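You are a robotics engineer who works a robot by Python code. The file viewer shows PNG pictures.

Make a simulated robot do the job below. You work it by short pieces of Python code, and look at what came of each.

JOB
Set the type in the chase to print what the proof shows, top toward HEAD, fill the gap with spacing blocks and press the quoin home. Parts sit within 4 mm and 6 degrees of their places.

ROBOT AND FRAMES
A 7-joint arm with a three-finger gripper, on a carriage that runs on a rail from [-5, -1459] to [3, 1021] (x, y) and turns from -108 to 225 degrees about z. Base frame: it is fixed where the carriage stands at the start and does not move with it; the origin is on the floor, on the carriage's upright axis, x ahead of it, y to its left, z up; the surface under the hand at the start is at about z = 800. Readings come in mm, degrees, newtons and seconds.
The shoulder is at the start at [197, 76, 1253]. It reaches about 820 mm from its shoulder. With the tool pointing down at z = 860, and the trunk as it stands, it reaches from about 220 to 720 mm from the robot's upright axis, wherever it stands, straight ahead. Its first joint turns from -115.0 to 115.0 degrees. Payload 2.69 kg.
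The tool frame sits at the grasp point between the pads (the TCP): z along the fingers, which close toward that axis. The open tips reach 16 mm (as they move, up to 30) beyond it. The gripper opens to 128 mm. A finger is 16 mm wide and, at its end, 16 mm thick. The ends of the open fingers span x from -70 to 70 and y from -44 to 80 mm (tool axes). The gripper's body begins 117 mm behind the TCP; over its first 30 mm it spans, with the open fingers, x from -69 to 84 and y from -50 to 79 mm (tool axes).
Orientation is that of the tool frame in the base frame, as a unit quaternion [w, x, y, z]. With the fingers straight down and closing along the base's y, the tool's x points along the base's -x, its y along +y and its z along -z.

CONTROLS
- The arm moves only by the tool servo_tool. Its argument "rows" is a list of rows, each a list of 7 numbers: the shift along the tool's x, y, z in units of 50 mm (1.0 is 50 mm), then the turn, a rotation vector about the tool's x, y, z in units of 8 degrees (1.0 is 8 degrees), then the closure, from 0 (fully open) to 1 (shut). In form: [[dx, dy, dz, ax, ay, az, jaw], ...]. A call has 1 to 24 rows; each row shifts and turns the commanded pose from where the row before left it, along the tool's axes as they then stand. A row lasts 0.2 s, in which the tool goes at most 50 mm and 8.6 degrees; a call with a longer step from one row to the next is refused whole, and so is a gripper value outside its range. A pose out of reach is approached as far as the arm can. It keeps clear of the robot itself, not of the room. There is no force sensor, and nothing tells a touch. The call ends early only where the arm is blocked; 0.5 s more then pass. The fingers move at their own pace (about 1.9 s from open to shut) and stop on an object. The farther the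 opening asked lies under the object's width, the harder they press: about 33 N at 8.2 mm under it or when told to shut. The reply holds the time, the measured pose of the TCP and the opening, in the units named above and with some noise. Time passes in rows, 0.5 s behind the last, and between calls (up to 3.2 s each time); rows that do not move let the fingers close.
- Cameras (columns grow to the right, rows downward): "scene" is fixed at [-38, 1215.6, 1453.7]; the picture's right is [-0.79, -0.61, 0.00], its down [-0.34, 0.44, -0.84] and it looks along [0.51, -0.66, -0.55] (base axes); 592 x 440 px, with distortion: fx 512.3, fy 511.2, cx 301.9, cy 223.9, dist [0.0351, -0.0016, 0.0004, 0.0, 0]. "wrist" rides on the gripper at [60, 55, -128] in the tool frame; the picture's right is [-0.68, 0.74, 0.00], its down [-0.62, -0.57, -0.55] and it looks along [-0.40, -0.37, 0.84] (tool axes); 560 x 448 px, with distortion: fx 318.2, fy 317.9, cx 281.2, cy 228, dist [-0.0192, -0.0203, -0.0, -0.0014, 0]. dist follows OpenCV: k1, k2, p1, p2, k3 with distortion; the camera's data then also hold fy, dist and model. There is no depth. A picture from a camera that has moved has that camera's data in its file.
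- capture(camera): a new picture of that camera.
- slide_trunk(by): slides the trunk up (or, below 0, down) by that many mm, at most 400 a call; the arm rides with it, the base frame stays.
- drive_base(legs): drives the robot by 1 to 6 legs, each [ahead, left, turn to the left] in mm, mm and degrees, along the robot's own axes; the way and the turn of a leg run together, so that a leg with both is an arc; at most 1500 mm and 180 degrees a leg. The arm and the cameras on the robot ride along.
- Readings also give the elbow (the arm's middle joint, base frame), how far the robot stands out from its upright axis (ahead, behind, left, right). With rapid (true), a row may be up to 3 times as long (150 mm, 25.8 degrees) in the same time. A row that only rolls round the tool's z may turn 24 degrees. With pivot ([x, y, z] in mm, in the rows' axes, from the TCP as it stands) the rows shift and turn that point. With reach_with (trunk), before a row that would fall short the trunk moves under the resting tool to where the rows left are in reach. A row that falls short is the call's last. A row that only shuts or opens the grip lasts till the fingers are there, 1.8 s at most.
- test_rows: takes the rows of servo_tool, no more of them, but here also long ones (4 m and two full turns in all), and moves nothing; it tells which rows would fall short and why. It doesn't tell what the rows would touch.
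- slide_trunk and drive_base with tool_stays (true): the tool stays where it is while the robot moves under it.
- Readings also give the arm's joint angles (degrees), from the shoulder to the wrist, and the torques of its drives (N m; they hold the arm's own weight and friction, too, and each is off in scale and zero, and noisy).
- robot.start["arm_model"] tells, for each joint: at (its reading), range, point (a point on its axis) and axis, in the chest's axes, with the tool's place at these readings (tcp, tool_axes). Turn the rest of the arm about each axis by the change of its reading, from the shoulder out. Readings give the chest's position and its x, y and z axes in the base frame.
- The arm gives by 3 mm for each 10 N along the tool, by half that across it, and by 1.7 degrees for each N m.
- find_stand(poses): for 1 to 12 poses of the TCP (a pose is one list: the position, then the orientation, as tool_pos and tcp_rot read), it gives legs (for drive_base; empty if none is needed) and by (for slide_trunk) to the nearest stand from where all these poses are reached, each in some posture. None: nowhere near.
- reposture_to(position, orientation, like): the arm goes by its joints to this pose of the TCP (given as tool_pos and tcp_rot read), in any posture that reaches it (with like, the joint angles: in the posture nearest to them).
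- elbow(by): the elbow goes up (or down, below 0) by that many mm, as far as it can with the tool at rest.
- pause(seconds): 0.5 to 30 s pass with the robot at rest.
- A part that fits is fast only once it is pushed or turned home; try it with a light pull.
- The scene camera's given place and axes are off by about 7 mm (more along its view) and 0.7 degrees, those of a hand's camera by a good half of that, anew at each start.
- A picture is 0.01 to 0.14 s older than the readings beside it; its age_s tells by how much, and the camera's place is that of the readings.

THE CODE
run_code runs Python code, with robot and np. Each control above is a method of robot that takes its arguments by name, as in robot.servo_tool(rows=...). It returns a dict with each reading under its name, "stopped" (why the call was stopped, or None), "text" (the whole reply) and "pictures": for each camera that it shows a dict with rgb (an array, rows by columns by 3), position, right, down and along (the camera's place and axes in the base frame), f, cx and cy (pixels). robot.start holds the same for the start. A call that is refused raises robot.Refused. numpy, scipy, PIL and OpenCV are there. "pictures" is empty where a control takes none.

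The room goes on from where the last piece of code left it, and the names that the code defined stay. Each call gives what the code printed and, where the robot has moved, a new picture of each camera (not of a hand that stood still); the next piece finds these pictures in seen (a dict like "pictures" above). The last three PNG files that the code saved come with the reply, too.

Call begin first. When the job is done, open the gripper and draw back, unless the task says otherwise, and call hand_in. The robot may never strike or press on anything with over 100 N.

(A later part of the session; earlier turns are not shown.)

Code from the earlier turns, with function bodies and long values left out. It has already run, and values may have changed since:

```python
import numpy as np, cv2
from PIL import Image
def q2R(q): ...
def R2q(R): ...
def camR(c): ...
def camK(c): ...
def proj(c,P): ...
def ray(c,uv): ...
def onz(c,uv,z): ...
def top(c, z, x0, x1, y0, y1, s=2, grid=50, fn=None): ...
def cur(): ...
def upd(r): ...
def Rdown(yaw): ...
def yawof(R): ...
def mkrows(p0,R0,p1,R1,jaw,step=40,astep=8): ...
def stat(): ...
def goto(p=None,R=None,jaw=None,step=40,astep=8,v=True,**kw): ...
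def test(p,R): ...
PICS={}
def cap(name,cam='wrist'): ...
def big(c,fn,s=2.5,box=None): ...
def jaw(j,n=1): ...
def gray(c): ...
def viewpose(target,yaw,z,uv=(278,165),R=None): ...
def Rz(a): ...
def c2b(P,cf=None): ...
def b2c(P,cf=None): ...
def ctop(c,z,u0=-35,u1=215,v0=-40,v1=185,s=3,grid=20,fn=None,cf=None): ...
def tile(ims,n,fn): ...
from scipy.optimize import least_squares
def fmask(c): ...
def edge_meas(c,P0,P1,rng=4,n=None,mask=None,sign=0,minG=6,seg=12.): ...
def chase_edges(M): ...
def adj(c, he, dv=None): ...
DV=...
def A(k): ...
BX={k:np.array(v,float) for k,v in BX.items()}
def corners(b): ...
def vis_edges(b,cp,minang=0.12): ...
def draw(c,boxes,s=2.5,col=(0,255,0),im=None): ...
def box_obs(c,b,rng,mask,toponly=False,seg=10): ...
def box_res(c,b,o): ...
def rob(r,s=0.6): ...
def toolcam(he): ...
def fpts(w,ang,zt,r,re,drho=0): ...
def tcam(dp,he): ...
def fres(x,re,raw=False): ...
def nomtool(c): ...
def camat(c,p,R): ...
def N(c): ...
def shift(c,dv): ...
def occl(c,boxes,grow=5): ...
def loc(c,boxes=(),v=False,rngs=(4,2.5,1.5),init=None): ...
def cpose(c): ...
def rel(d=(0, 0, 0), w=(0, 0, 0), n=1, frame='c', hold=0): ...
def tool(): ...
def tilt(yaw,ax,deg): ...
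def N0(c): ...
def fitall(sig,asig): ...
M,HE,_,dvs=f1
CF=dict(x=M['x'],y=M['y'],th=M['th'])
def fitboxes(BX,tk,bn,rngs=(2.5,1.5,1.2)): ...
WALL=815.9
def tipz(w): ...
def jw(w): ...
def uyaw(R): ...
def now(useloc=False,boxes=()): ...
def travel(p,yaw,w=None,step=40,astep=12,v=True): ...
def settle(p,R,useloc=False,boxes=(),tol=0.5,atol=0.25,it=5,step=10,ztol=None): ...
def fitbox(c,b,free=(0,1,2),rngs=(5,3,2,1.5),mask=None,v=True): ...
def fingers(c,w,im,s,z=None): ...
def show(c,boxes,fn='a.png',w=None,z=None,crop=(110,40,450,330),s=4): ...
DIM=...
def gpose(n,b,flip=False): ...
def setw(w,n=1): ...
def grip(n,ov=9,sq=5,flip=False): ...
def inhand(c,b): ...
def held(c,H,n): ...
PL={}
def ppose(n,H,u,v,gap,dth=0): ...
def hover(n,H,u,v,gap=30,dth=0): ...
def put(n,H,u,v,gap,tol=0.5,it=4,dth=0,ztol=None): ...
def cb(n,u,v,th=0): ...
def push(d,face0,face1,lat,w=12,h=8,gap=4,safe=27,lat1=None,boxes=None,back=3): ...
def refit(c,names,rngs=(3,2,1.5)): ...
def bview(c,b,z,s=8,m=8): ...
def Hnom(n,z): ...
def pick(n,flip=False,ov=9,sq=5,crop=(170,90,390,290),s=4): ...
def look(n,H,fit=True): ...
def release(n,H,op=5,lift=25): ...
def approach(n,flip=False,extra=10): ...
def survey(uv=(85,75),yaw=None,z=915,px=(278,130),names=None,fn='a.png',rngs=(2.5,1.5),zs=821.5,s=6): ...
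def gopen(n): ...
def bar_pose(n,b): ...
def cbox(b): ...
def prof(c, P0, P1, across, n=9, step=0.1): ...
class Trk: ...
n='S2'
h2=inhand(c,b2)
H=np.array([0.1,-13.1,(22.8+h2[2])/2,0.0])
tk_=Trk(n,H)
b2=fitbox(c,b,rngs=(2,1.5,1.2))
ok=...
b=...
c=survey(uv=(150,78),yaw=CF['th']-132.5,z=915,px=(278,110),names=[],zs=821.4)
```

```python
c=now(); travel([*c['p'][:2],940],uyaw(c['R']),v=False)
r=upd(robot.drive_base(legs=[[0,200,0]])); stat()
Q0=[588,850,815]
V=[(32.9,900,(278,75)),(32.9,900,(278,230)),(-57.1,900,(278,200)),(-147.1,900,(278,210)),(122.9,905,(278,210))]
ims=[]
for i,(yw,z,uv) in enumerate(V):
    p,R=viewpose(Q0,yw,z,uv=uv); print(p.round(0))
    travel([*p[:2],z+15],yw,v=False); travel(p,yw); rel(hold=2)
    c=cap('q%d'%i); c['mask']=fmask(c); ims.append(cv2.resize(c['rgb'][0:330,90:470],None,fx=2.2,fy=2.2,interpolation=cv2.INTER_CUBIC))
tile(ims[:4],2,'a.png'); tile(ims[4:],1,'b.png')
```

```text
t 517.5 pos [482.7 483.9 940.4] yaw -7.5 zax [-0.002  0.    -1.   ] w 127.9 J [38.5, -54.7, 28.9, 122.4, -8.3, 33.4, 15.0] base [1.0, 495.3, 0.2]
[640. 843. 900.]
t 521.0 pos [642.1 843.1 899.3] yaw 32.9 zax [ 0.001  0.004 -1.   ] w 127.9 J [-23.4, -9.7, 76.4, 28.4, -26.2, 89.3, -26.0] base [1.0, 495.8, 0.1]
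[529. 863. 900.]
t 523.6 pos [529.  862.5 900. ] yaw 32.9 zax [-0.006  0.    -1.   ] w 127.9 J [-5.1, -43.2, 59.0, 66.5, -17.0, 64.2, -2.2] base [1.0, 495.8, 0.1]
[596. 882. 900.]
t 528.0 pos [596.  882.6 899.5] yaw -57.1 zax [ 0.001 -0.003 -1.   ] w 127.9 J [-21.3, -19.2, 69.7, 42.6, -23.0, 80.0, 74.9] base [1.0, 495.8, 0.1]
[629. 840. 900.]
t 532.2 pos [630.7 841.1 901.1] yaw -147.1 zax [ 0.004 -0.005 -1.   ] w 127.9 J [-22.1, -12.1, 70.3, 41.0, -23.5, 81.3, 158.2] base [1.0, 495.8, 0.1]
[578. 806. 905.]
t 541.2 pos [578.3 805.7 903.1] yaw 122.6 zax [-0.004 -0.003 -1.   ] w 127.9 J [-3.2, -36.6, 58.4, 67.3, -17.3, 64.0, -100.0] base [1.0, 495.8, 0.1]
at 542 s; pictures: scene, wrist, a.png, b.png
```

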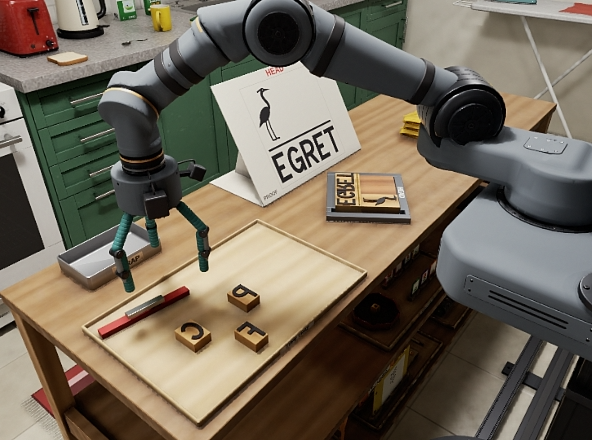

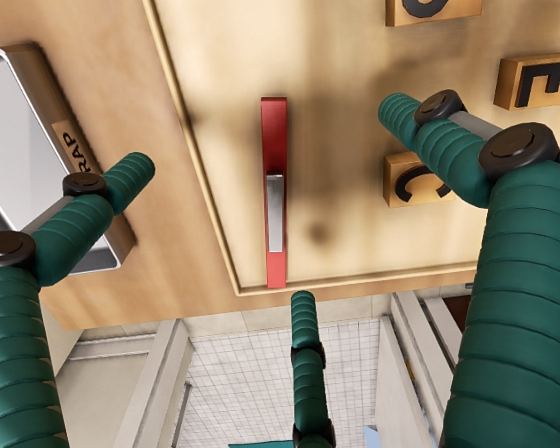

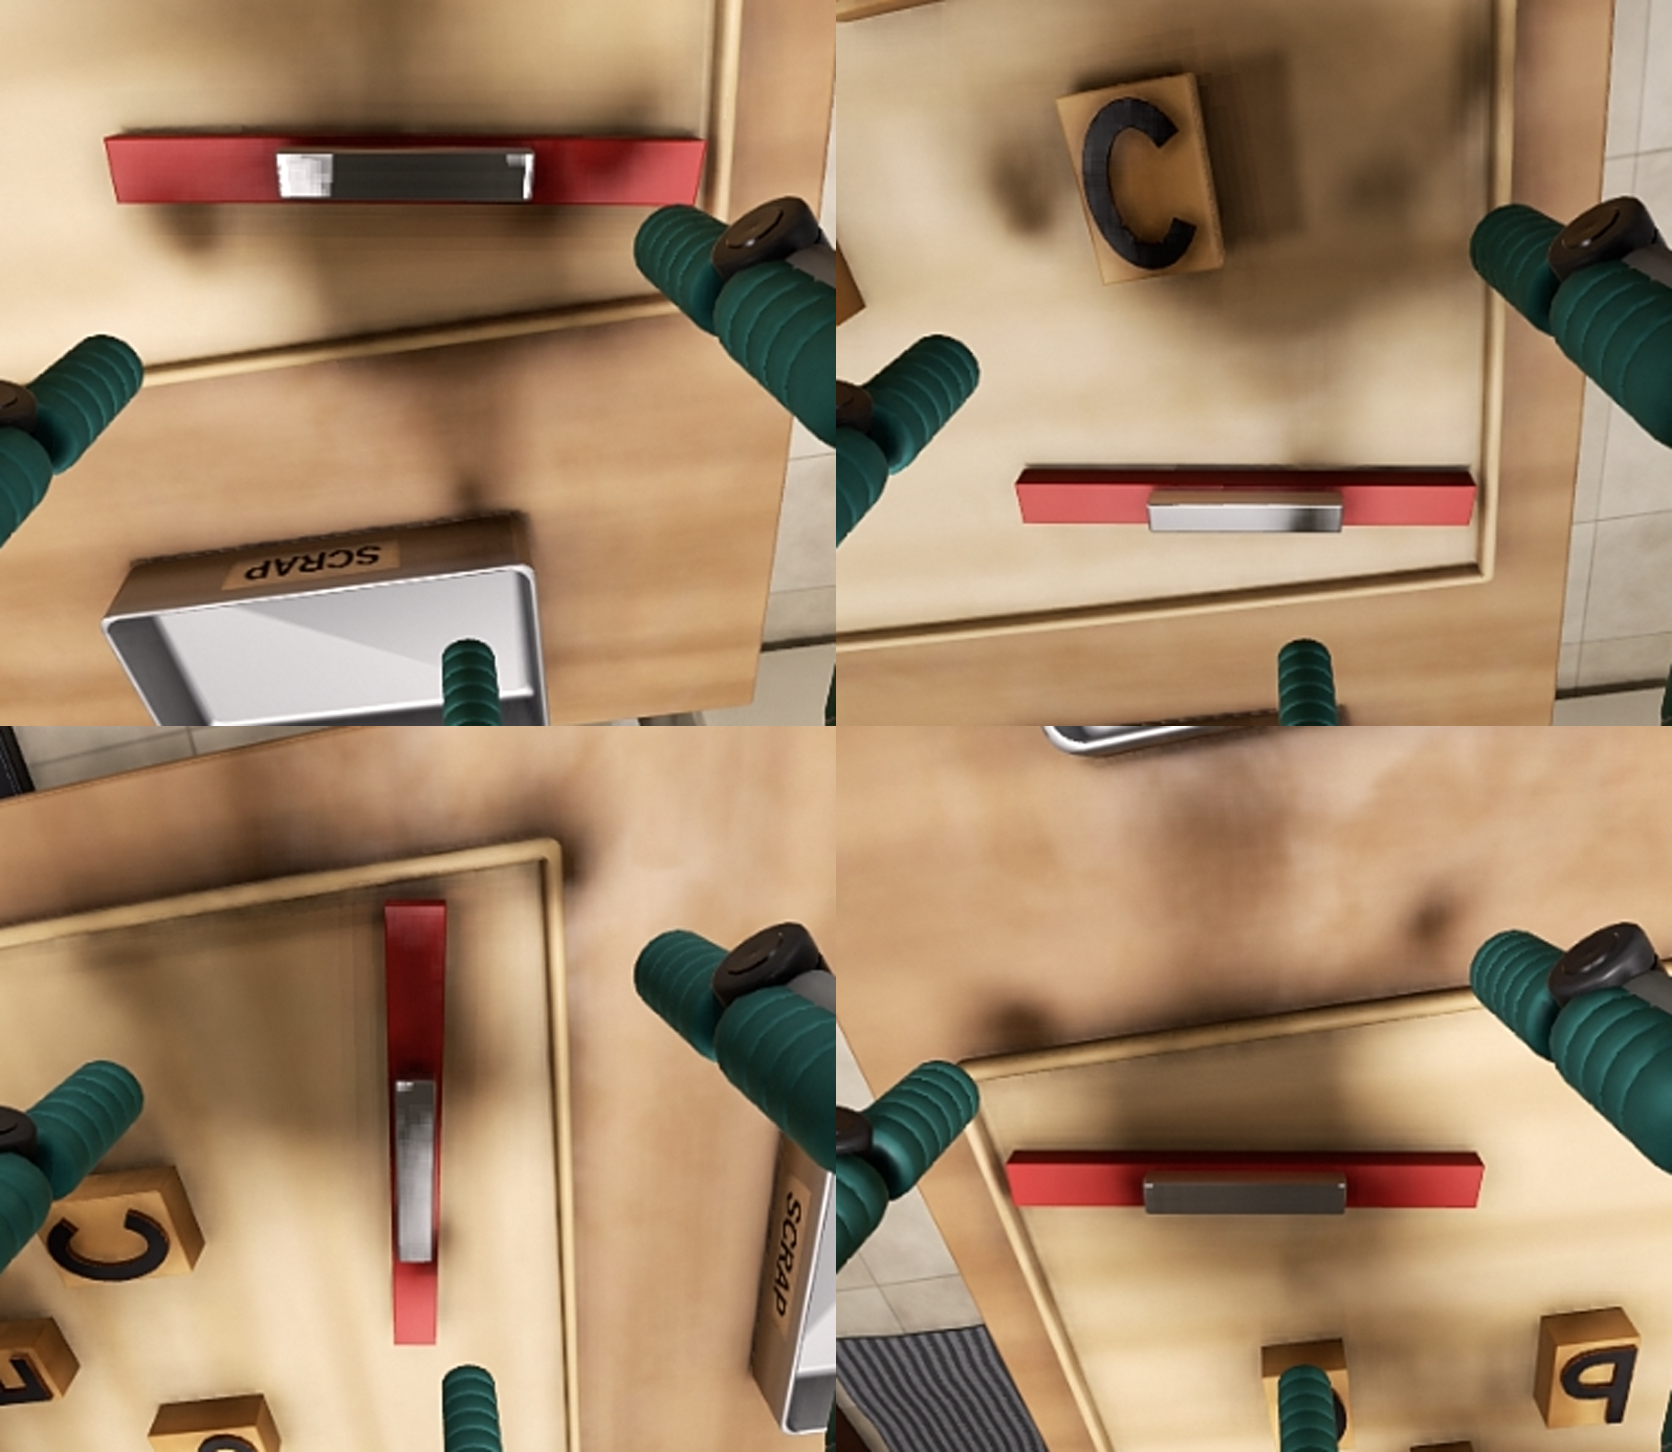

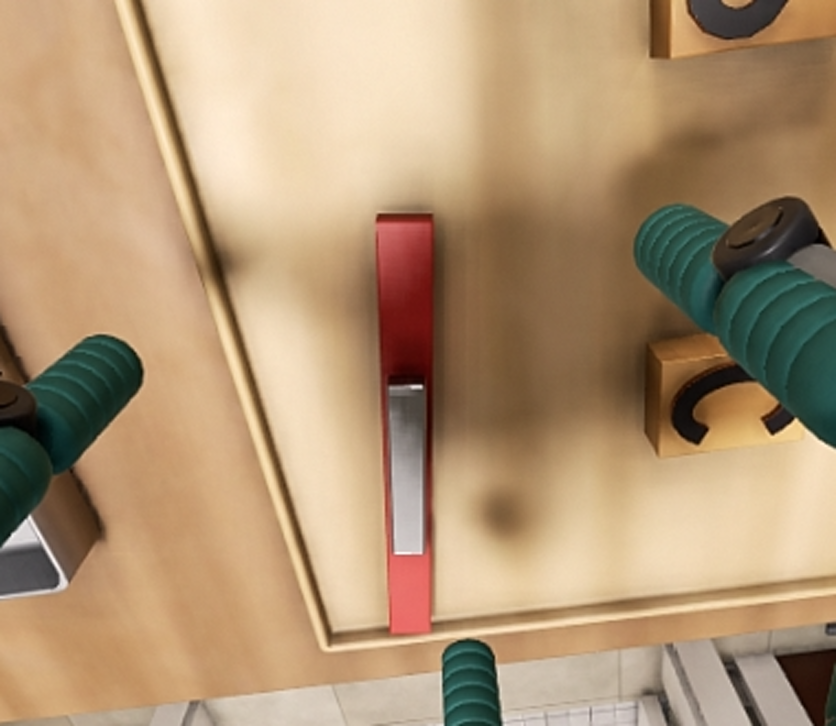

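```python
qk=['q%d'%i for i in range(5)]
for k in qk: DV[k]=np.zeros(6)
QB={'Q':np.array([587.9,849.9,80.4,17.8,167,816,804.]),'Qh':np.array([588,849.9,80.4,12,69,826,816.])}
fitboxes(QB,qk,['Q','Qh'],rngs=(3,2,1.5,1.2))
for k,v in QB.items(): print(k,v.round(2))
for k in qk: print(DV[k].round(2))
ims=[]
for k in qk[:4]:
    cc=A(k); im=draw(cc,QB.values(),4); px=proj(cc,corners(QB['Q']))*4
    x0,y0=(px.min(0)-30).astype(int); x1,y1=(px.max(0)+40).astype(int); o=im[max(y0,0):y1,max(x0,0):x1]
    if o.shape[0]>o.shape[1]: o=np.rot90(o)
    ims.append(cv2.resize(o,(1600,int(o.shape[0]*1600/o.shape[1])),interpolation=cv2.INTER_CUBIC))
Image.fromarray(np.vstack(ims)).save('a.png')
```

```text
Q [588.   849.64  80.32  17.38 166.97 816.67 805.95]
Qh [588.08 849.78  80.46  11.74  69.31 825.13 811.97]
[ 0.73 -0.13  0.18 -0.   -0.04 -0.  ]
[-0.27  0.06 -0.12 -0.    0.02  0.01]
[-0.18 -0.24  0.09 -0.02  0.01 -0.02]
[-0.    0.43 -0.03  0.03 -0.   -0.01]
[-0.29 -0.11 -0.1  -0.01  0.02  0.01]
at 542 s; pictures: a.png
```

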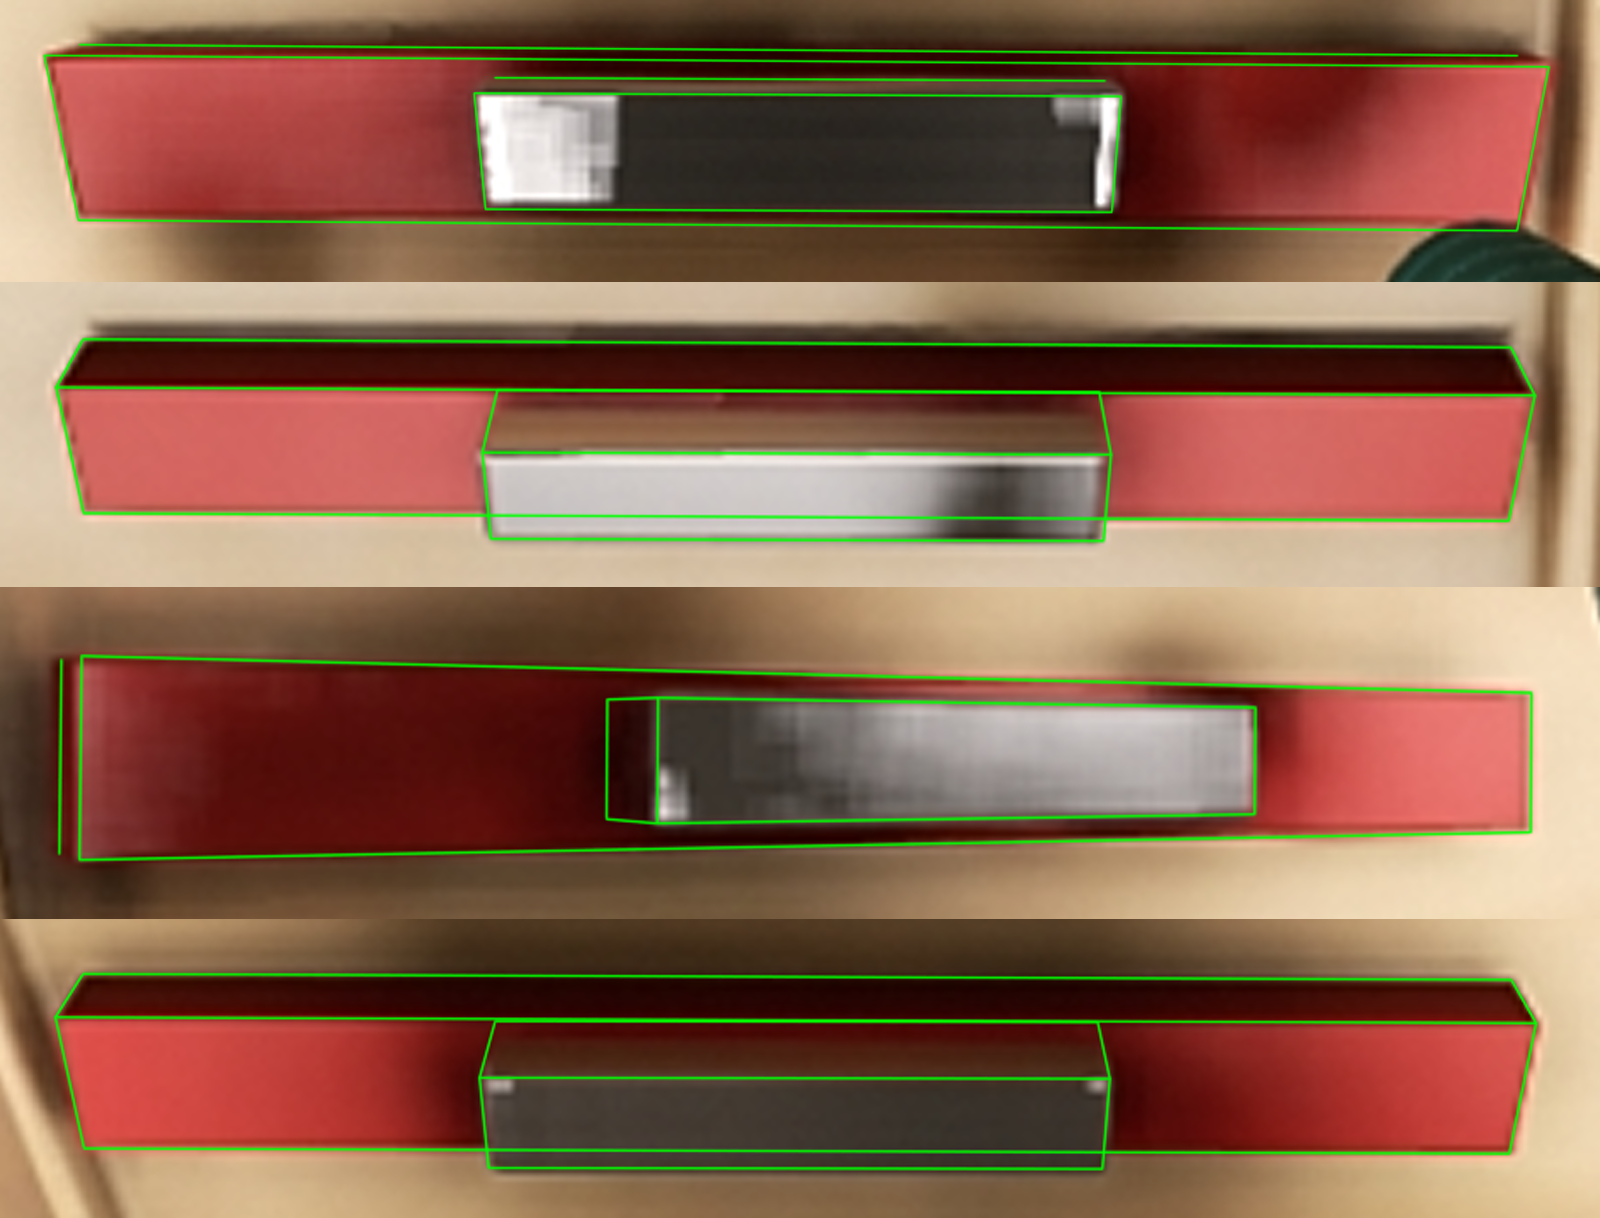

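```python
BX['Q']=np.array([588,849.7,80.35,17.6,167.2,816.7,804.0]); BX['Qh']=np.array([588.05,849.75,80.35,12,69.6,825.1,816.7]); DIM['Qh']=(12,69.6)
b=BX['Qh'].copy(); b[2]+=180; xy,yw=bar_pose('Qh',b); print(xy,yw,gopen('Qh'))
travel([*xy,900],yw,w=gopen('Qh')+12); rel(hold=7)
th=np.radians(yw+90); xy2=xy-1.2*np.array([np.cos(th),np.sin(th)])
z=817.8+tipz(gopen('Qh'))
settle([*xy2,z+16],Rdown(yw),tol=0.7,it=3); settle([*xy2,z+6],Rdown(yw),tol=0.7,it=2); c=settle([*xy2,z],Rdown(yw),tol=0.5,it=4)
r=setw(gopen('Qh')-7); r=rel(hold=1); print('width',r['gripper_width'],r['joint torques'])
def fitq(c,b,rngs=(3,2,1.5),free=(0,1,2)):
    bb=b.copy(); bb[6]=bb[5]-10.7; m=fmask(c); hb=b.copy(); hb[3:5]=12,69.6; hb[6]=b[5]; hb[5]=b[5]+6
    o=fitbox(c,bb,rngs=rngs,free=free,mask=m|occl(c,[hb],3)); o[6]=o[5]-12.7; return o
c=now(); b=BX['Q'].copy(); b[2]+=180; b=fitq(c,b); H=inhand(c,b); print(H.round(2)); im1=show(c,[b],None,crop=(120,20,420,290),s=3)
r=rel((0,0,40),n=5,hold=1); print(r['gripper_width'],r['joint torques'])
n='Q'; c=now(); b=fitq(c,held(c,H,n)); print(inhand(c,b).round(2)); im2=show(c,[b],None,crop=(120,20,420,290),s=3); tile([im1,im2],2,'a.png')
```

```text
[592.65063393 848.96773074] 80.35000000000002 21.333333333333336
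t 543.8 pos [592.1 847.6 904.6] yaw 80.3 zax [ 0.007  0.001 -1.   ] w 33.5 J [-12.9, -27.2, 63.7, 55.4, -19.9, 71.3, -59.7] base [1.0, 495.8, 0.1]
 settle 2 err [ 0.49 -0.58 -0.18] [ 0.21 -0.07 -0.19]
 settle 2 err [-1.61  1.2  -1.37] [-0.52 -0.03  0.39]
 settle 4 err [ 0.47  0.58 -0.11] [-0.45 -0.06 -0.17]
width 22.3 [0.36, -0.51, -17.07, -4.43, 0.01, 0.06, -0.02]
 fitbox n 41 med 0.34 d [0.62 0.12 0.1 ] [588.6 849.8 260.4  17.6 167.2 816.7 806. ]
[-0.41  4.69 30.48 89.99]
22.3 [-0.31, 0.0, -17.44, -4.84, -0.01, 0.13, 0.08]
 fitbox n 46 med 0.46 d [ 0.04 -0.06  0.17] [591.1 847.7 260.6  17.6 167.2 856.2 845.5]
[-0.36  4.64 30.48 90.16]
at 555 s; pictures: scene, wrist, a.png
```

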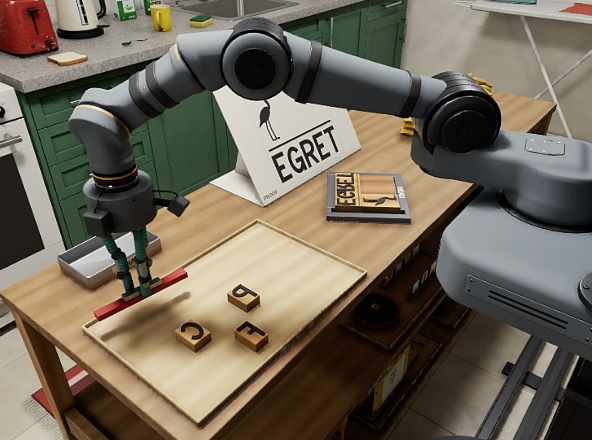

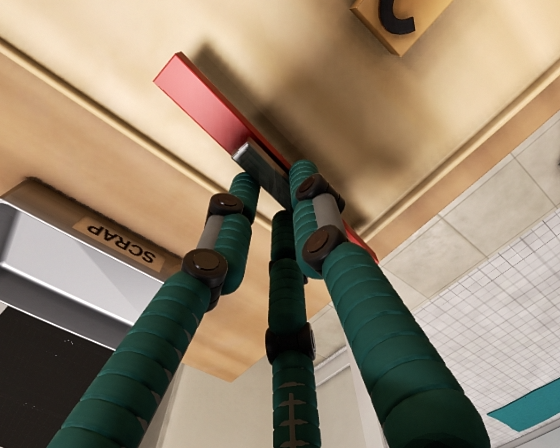

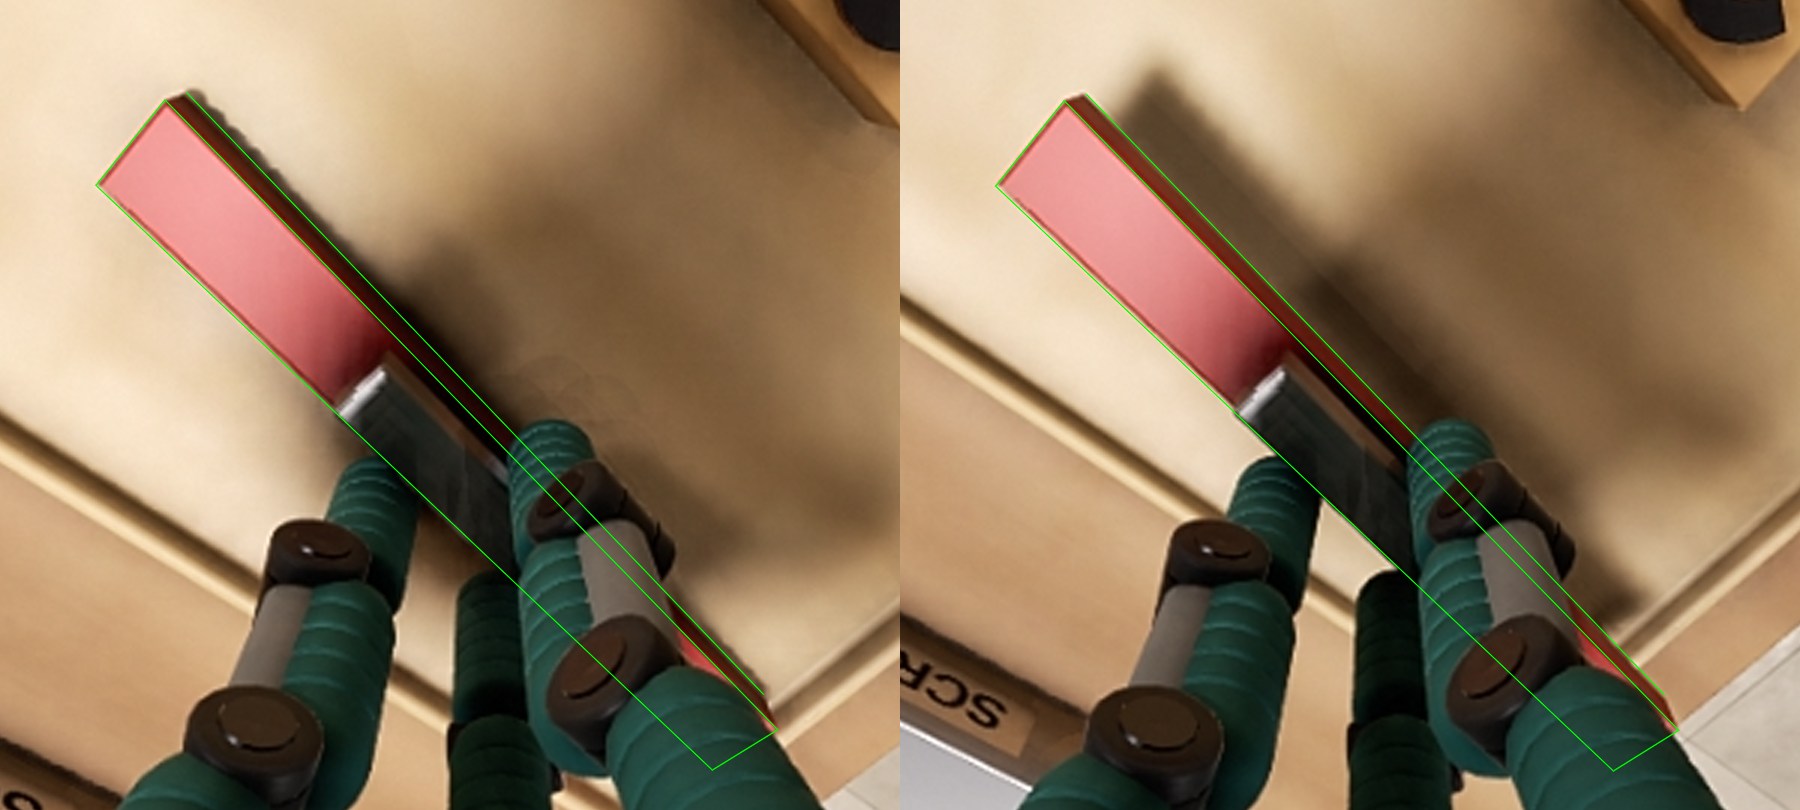

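```python
H=inhand(c,b)
c,b=hover(n,H,171.5,75.4,gap=30); stat()
b2=fitq(c,b,free=(0,1,2,3)); print(inhand(c,b2).round(2))
im=draw(c,[b2],3)
for p_,q_ in chase_edges(M):
    px=(proj(c,np.linspace(p_,q_,8))+.5)*3-.5; cv2.polylines(im,[(px*16).astype(np.int32)],False,(0,255,255),1,cv2.LINE_AA,4)
Image.fromarray(im[:1100,180:1560]).save('a.png')
```

```text
t 559.2 pos [452.2 320.4 918.6] yaw 35.0 zax [-0.003 -0.003 -1.   ] w 22.3 J [51.7, -42.0, 30.5, 127.2, -6.9, 25.9, -50.8] base [-1.9, 493.9, 0.2]
 loc n 85 med 0.1 dv [ 0.47 -0.84 -0.33  0.    0.03  0.13]
 in hand fit [-0.79  4.49 30.48 90.08]
 chase [171.58  75.29  -0.29 162.78 180.38  -8.31 158.89  31.25] w 22.3
t 560.2 pos [453.7 321.  877.4] yaw 34.4 zax [ 0.  0. -1.] w 22.3 J [51.7, -42.1, 38.8, 126.7, -4.4, 16.8, -48.0] base [-1.9, 493.8, 0.1]
 fitbox n 48 med 0.23 d [ 0.2   0.43  0.08 -0.12] [451.3 325.5 214.8  17.5 167.2 845.9 835.2]
[-0.77  4.88 30.48 90.24]
at 560 s; pictures: scene, wrist, a.png
```

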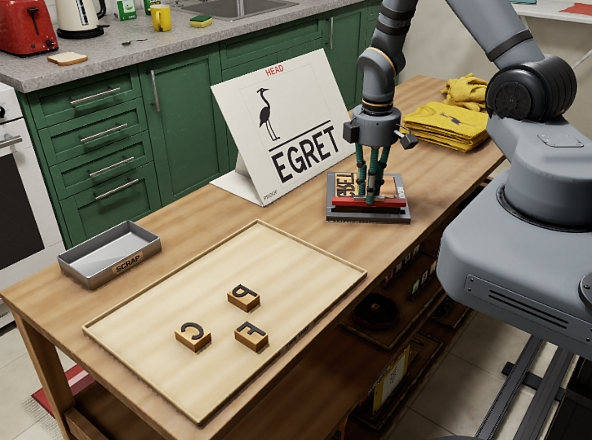

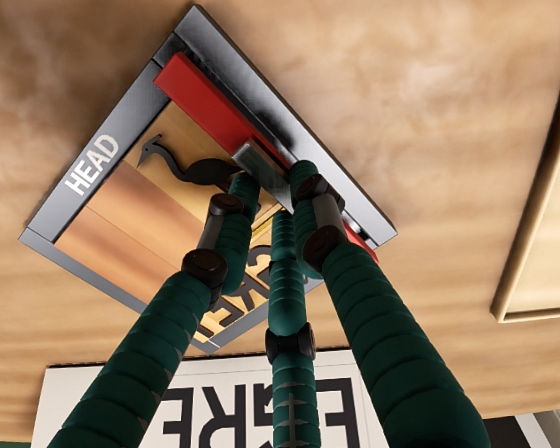

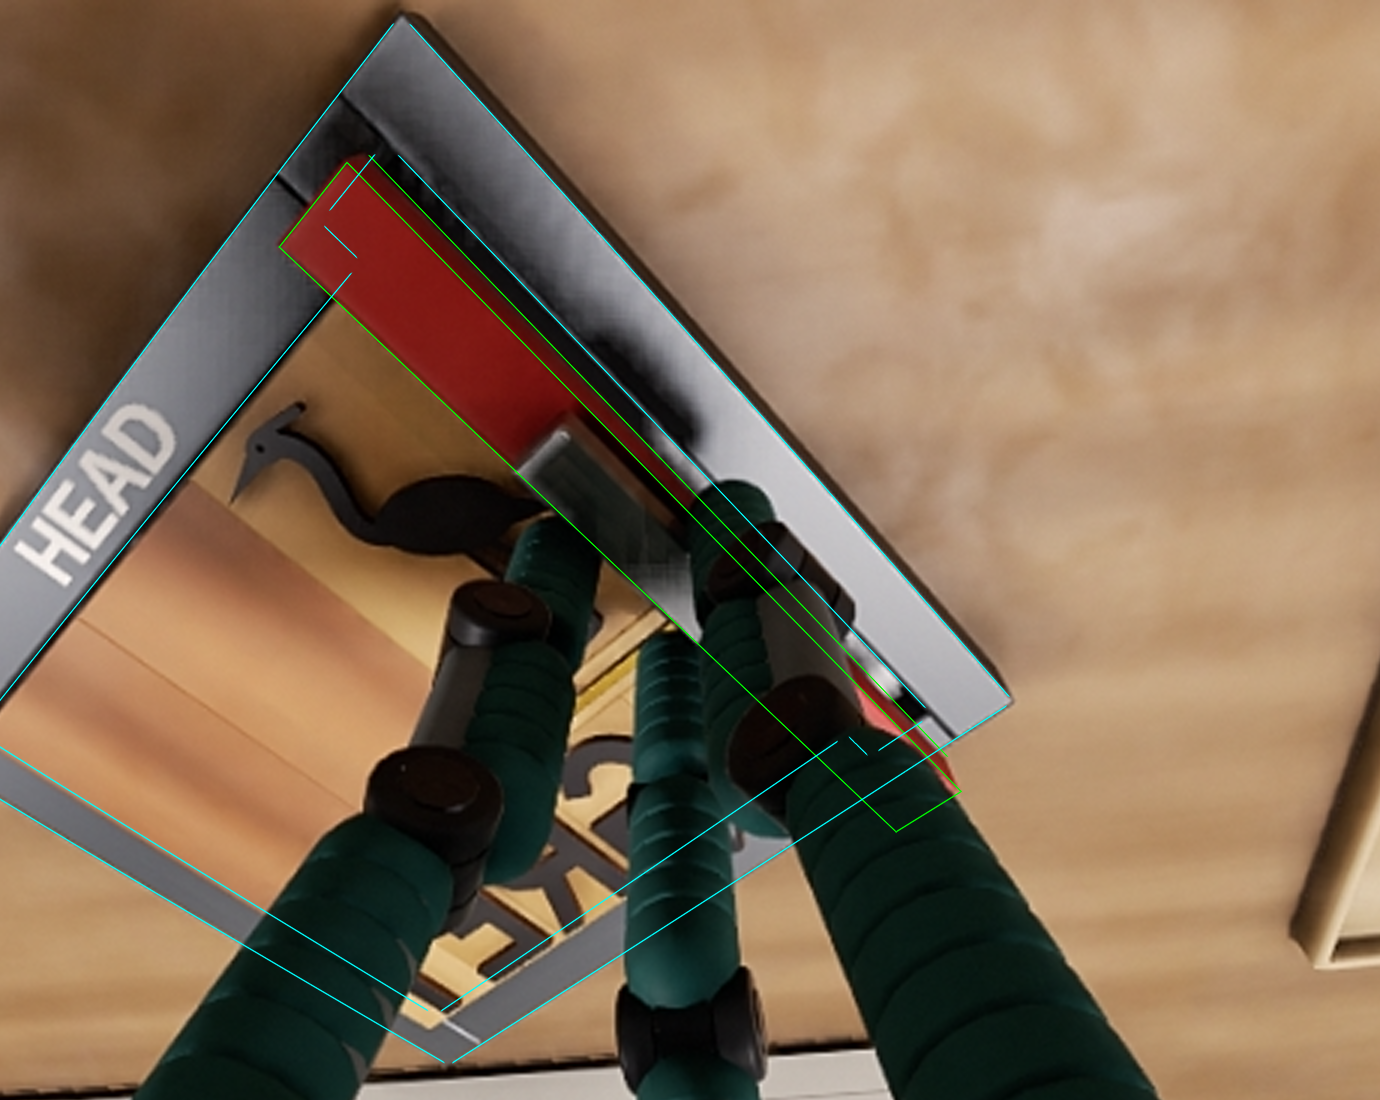

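```python
H=np.array([-0.55,4.7,30.48,90.15])
tk_=Trk(n,H); tk_.meas()
for g in [27,24,21.5]: tk_.go(172.6,75.4,g)
tk_.go(172.6,75.4,19); tk_.go(172.4,75.4,17); tk_.go(171.4,75.4,16.8); tk_.go(170.4,75.4,16.6,add=False)
for g in [14.8,13,11.2]:
    m=tk_.go(170.5,75.4,g,add=False)
    if m[2]-g>1.8: print('lag'); break
c=tk_.c; b=held(c,H,n); b2=fitq(c,b,rngs=(2,1.5,1.2)); print(inhand(c,b2).round(2)); show(c,[b],s=4,crop=(110,0,450,300));
```

```text
cmd [172.6  75.4  27. ] meas [172.39  76.31  26.16  -0.01  -0.02   0.25] tq [0.08, 0.15, -11.35, -1.96, 0.0, 0.16, -0.01] w 22.3
cmd [172.6  75.4  24. ] meas [173.42  75.7   23.36   0.01  -0.02   0.21] tq [-0.15, -0.4, -11.36, -2.2, 0.1, 0.06, -0.04] w 22.3
cmd [172.6  75.4  21.5] meas [173.24  75.25  21.42   0.01  -0.12   0.22] tq [0.16, -0.17, -11.68, -1.7, 0.01, 0.07, 0.04] w 22.3
cmd [172.6  75.4  19. ] meas [171.66  75.1   18.96   0.07  -0.04   0.22] tq [0.26, -0.21, -11.73, -1.83, -0.02, -0.02, 0.07] w 22.3
cmd [172.4  75.4  17. ] meas [171.43  74.99  17.4    0.02  -0.05  -0.26] tq [0.01, -0.13, -11.76, -1.86, 0.0, 0.12, 0.04] w 22.3
cmd [171.4  75.4  16.8] meas [171.4   74.95  15.89   0.02  -0.03  -0.29] tq [0.0, -0.41, -12.01, -1.57, 0.0, 0.07, 0.03] w 22.3
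cmd [170.4  75.4  16.6] meas [170.09  74.84  16.2   -0.04  -0.03  -0.3 ] tq [-0.17, 0.01, -11.85, -1.84, -0.05, 0.07, 0.04] w 22.3
cmd [170.5  75.4  14.8] meas [170.38  74.81  13.95   0.06  -0.06  -0.31] tq [0.5, -0.27, -11.74, -1.39, 0.07, 0.09, 0.05] w 22.3
cmd [170.5  75.4  13. ] meas [170.37  75.97  12.68   0.06  -0.11  -0.31] tq [-0.03, -0.27, -11.74, -1.53, -0.07, 0.1, 0.04] w 22.3
cmd [170.5  75.4  11.2] meas [170.16  75.6   11.47  -0.27  -0.03  -0.11] tq [0.05, 0.13, -11.09, -1.91, 0.0, 0.08, 0.14] w 22.3
 fitbox n 46 med 0.1 d [ 0.17  0.13 -0.07] [451.8 323.8 214.8  17.6 167.2 826.1 815.4]
[-0.76  4.71 30.48 90.08]
at 567 s; pictures: scene, wrist, a.png
```

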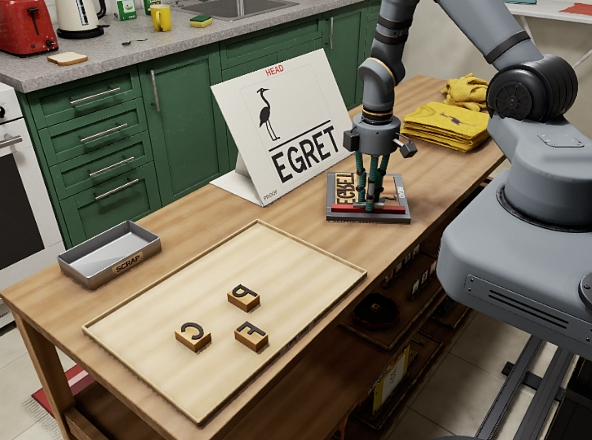

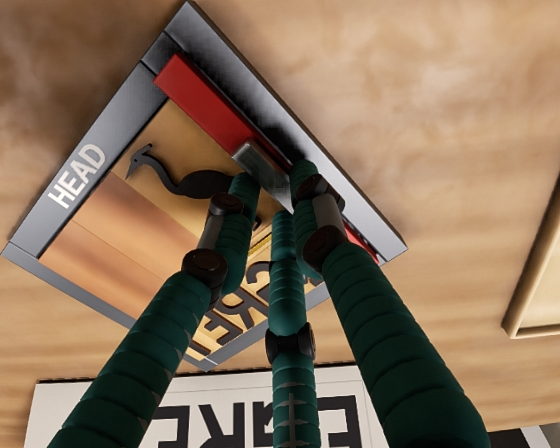

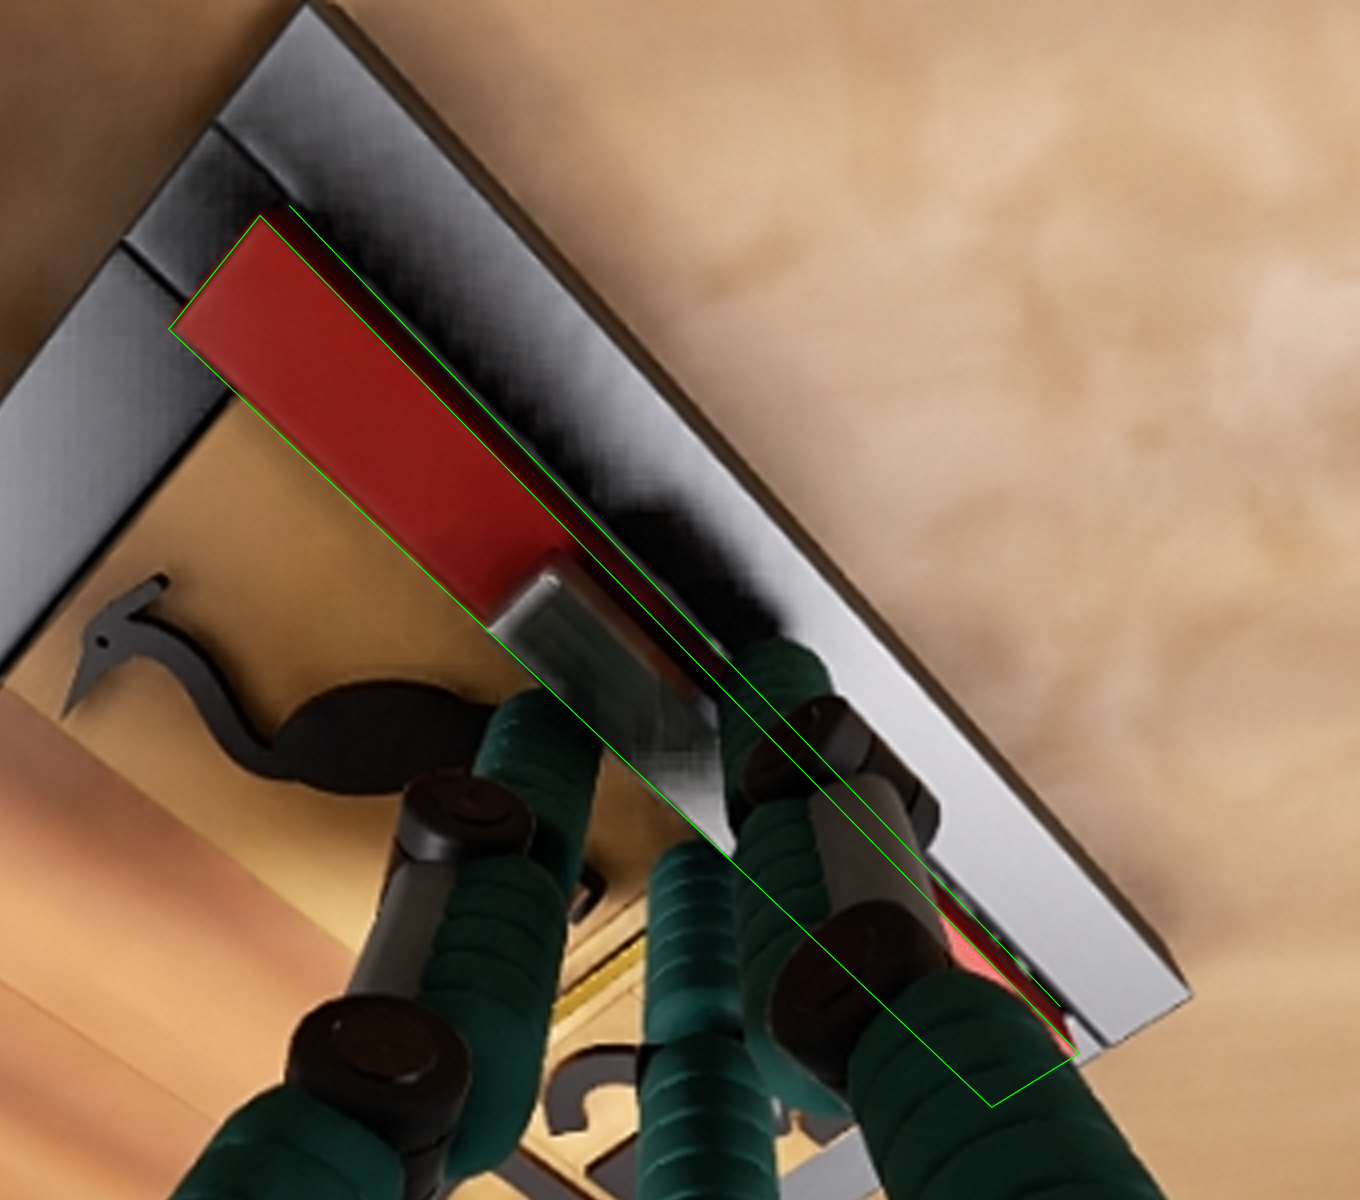

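```python
m=tk_.go(170.6,75.4,9.5,add=False)
if m[2]-9.5<1.8:
    setw(gopen('Qh')+9); r=rel(hold=2); print(r['gripper_width'])
    rel((0,0,30),n=4,hold=1)
    PL['Q']=cb('Q',170.6,75.4)
    c=survey(uv=(165,76),yaw=CF['th']-132.5,z=905,px=(278,150),names=[],zs=WALL,s=5,fn='a.png'); print(b2c(c['position']))
    big(c,'b.png',4,(100,60,460,240))
```

```text
cmd [170.6  75.4   9.5] meas [170.46  75.55   9.81   0.1   -0.1   -0.16] tq [0.08, -0.6, -11.37, -1.42, 0.01, -0.11, 0.15] w 22.3
30.0
[[ 243.23715108   77.45998959 1035.82641797]]
at 574 s; pictures: scene, wrist, a.png, b.png
```

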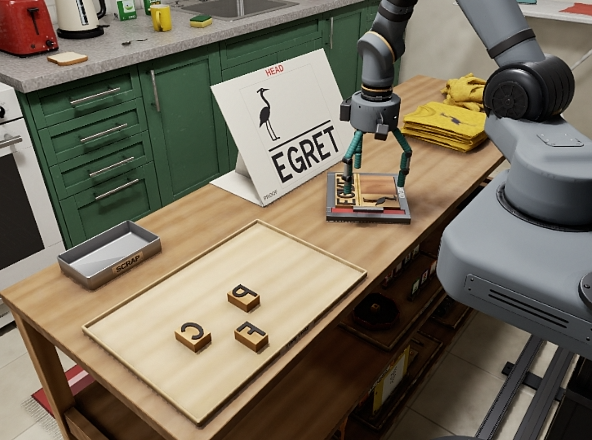

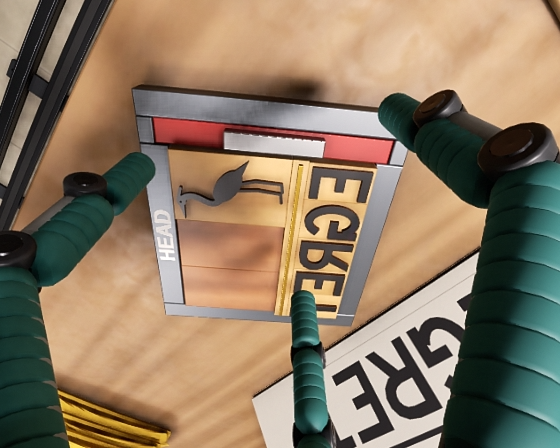

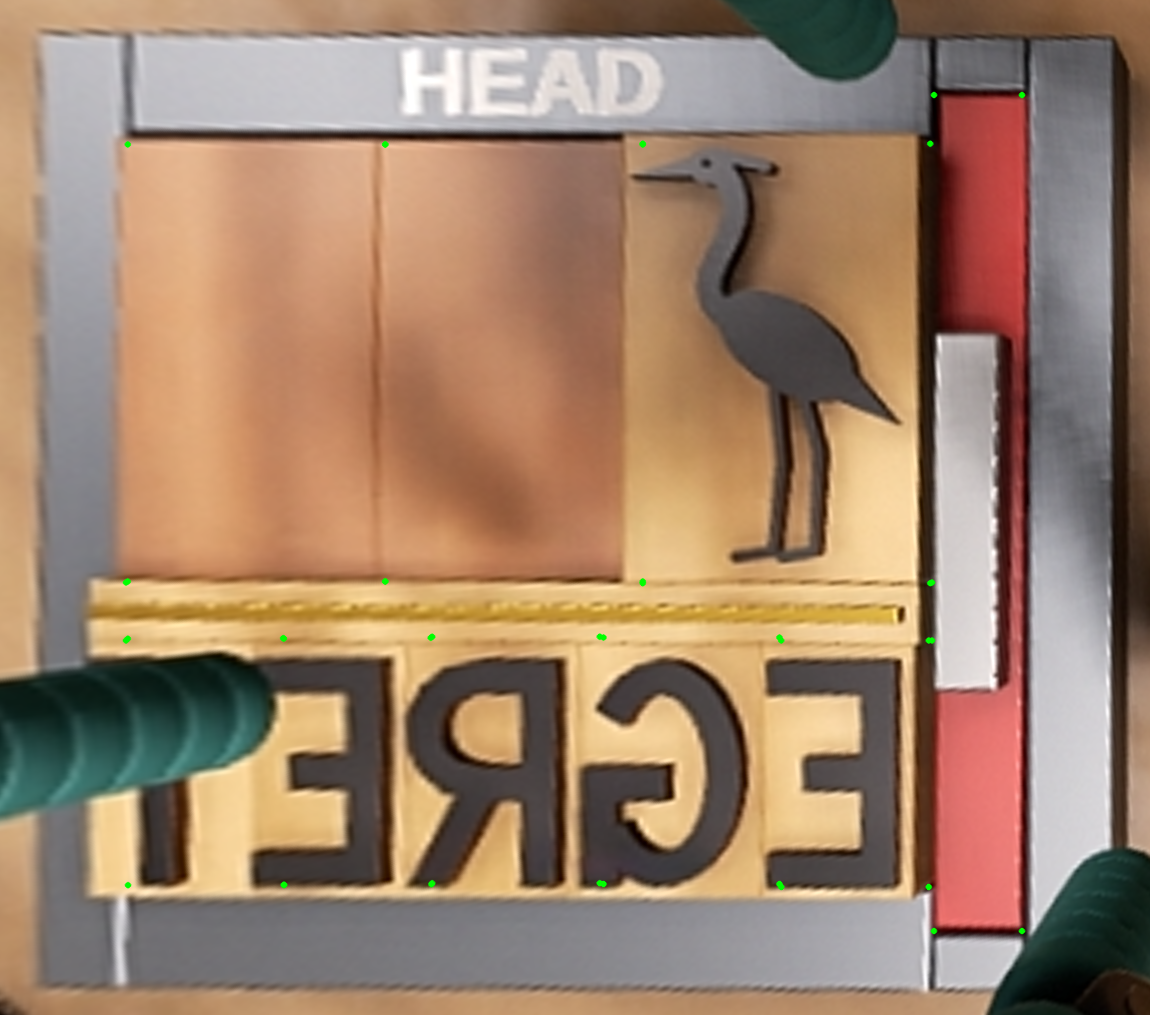

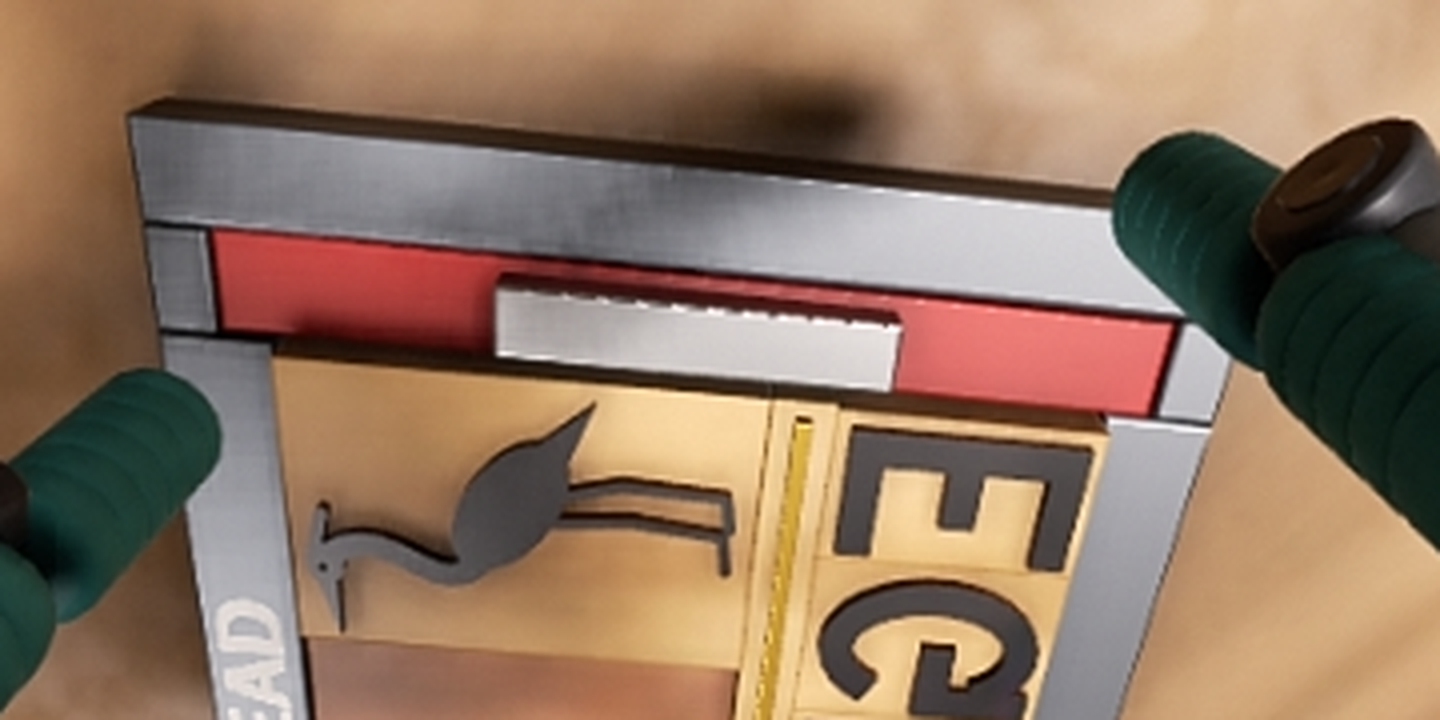

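```python
def qviews(tag):
    cs=[]
    for yw,uv in [(CF['th']-132.5,(278,215)),(CF['th']-132.5,(278,50)),(CF['th']+47.5,(278,210))]:
        c=now(); p,R=viewpose(c2b([170,75.4,820])[0],yw,895,uv=uv)
        if c['p'][2]<885: travel([*c['p'][:2],895],uyaw(c['R']),v=False)
        travel(p,yw,w=127.6,v=False); rel(hold=4); c=now(True,[PL[k] for k in PL if k!='Q']); cs.append(c)
    PICS[tag]=cs; return cs
def qheight(cs,fn='a.png'):
    hb=cb('Qh',170.6,75.4); hb[3:]=[12.4,69.8,823.5,815]
    for rng in [3,2,1.5]:
        O=[box_obs(c,hb,rng,fmask(c),toponly=True,seg=5) for c in cs]
        def mk(x): q=hb.copy(); q[:6]=x; return q
        hb=mk(least_squares(lambda x:np.concatenate([rob(box_res(c,mk(x),o)) for c,o in zip(cs,O)]),hb[:6]).x)
    print('handle',cbox(hb)[:3],hb[3:6].round(2),[len(o) for o in O])
    Image.fromarray(np.hstack([ctop(c,WALL,u0=145,u1=202,v0=-25,v1=175,s=7,grid=0) for c in cs])).save(fn); return hb
cs=qviews('before'); hb=qheight(cs); print([b2c(c['position'])[0].round(0) for c in cs])
```

```text
handle [170.55  75.59   0.08] [ 11.78  67.89 823.52] [26, 14, 26]
[array([ 295.,   82., 1029.]), array([ 188.,   76., 1026.]), array([  49.,   90., 1025.])]
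at 584 s; pictures: scene, wrist, a.png
```

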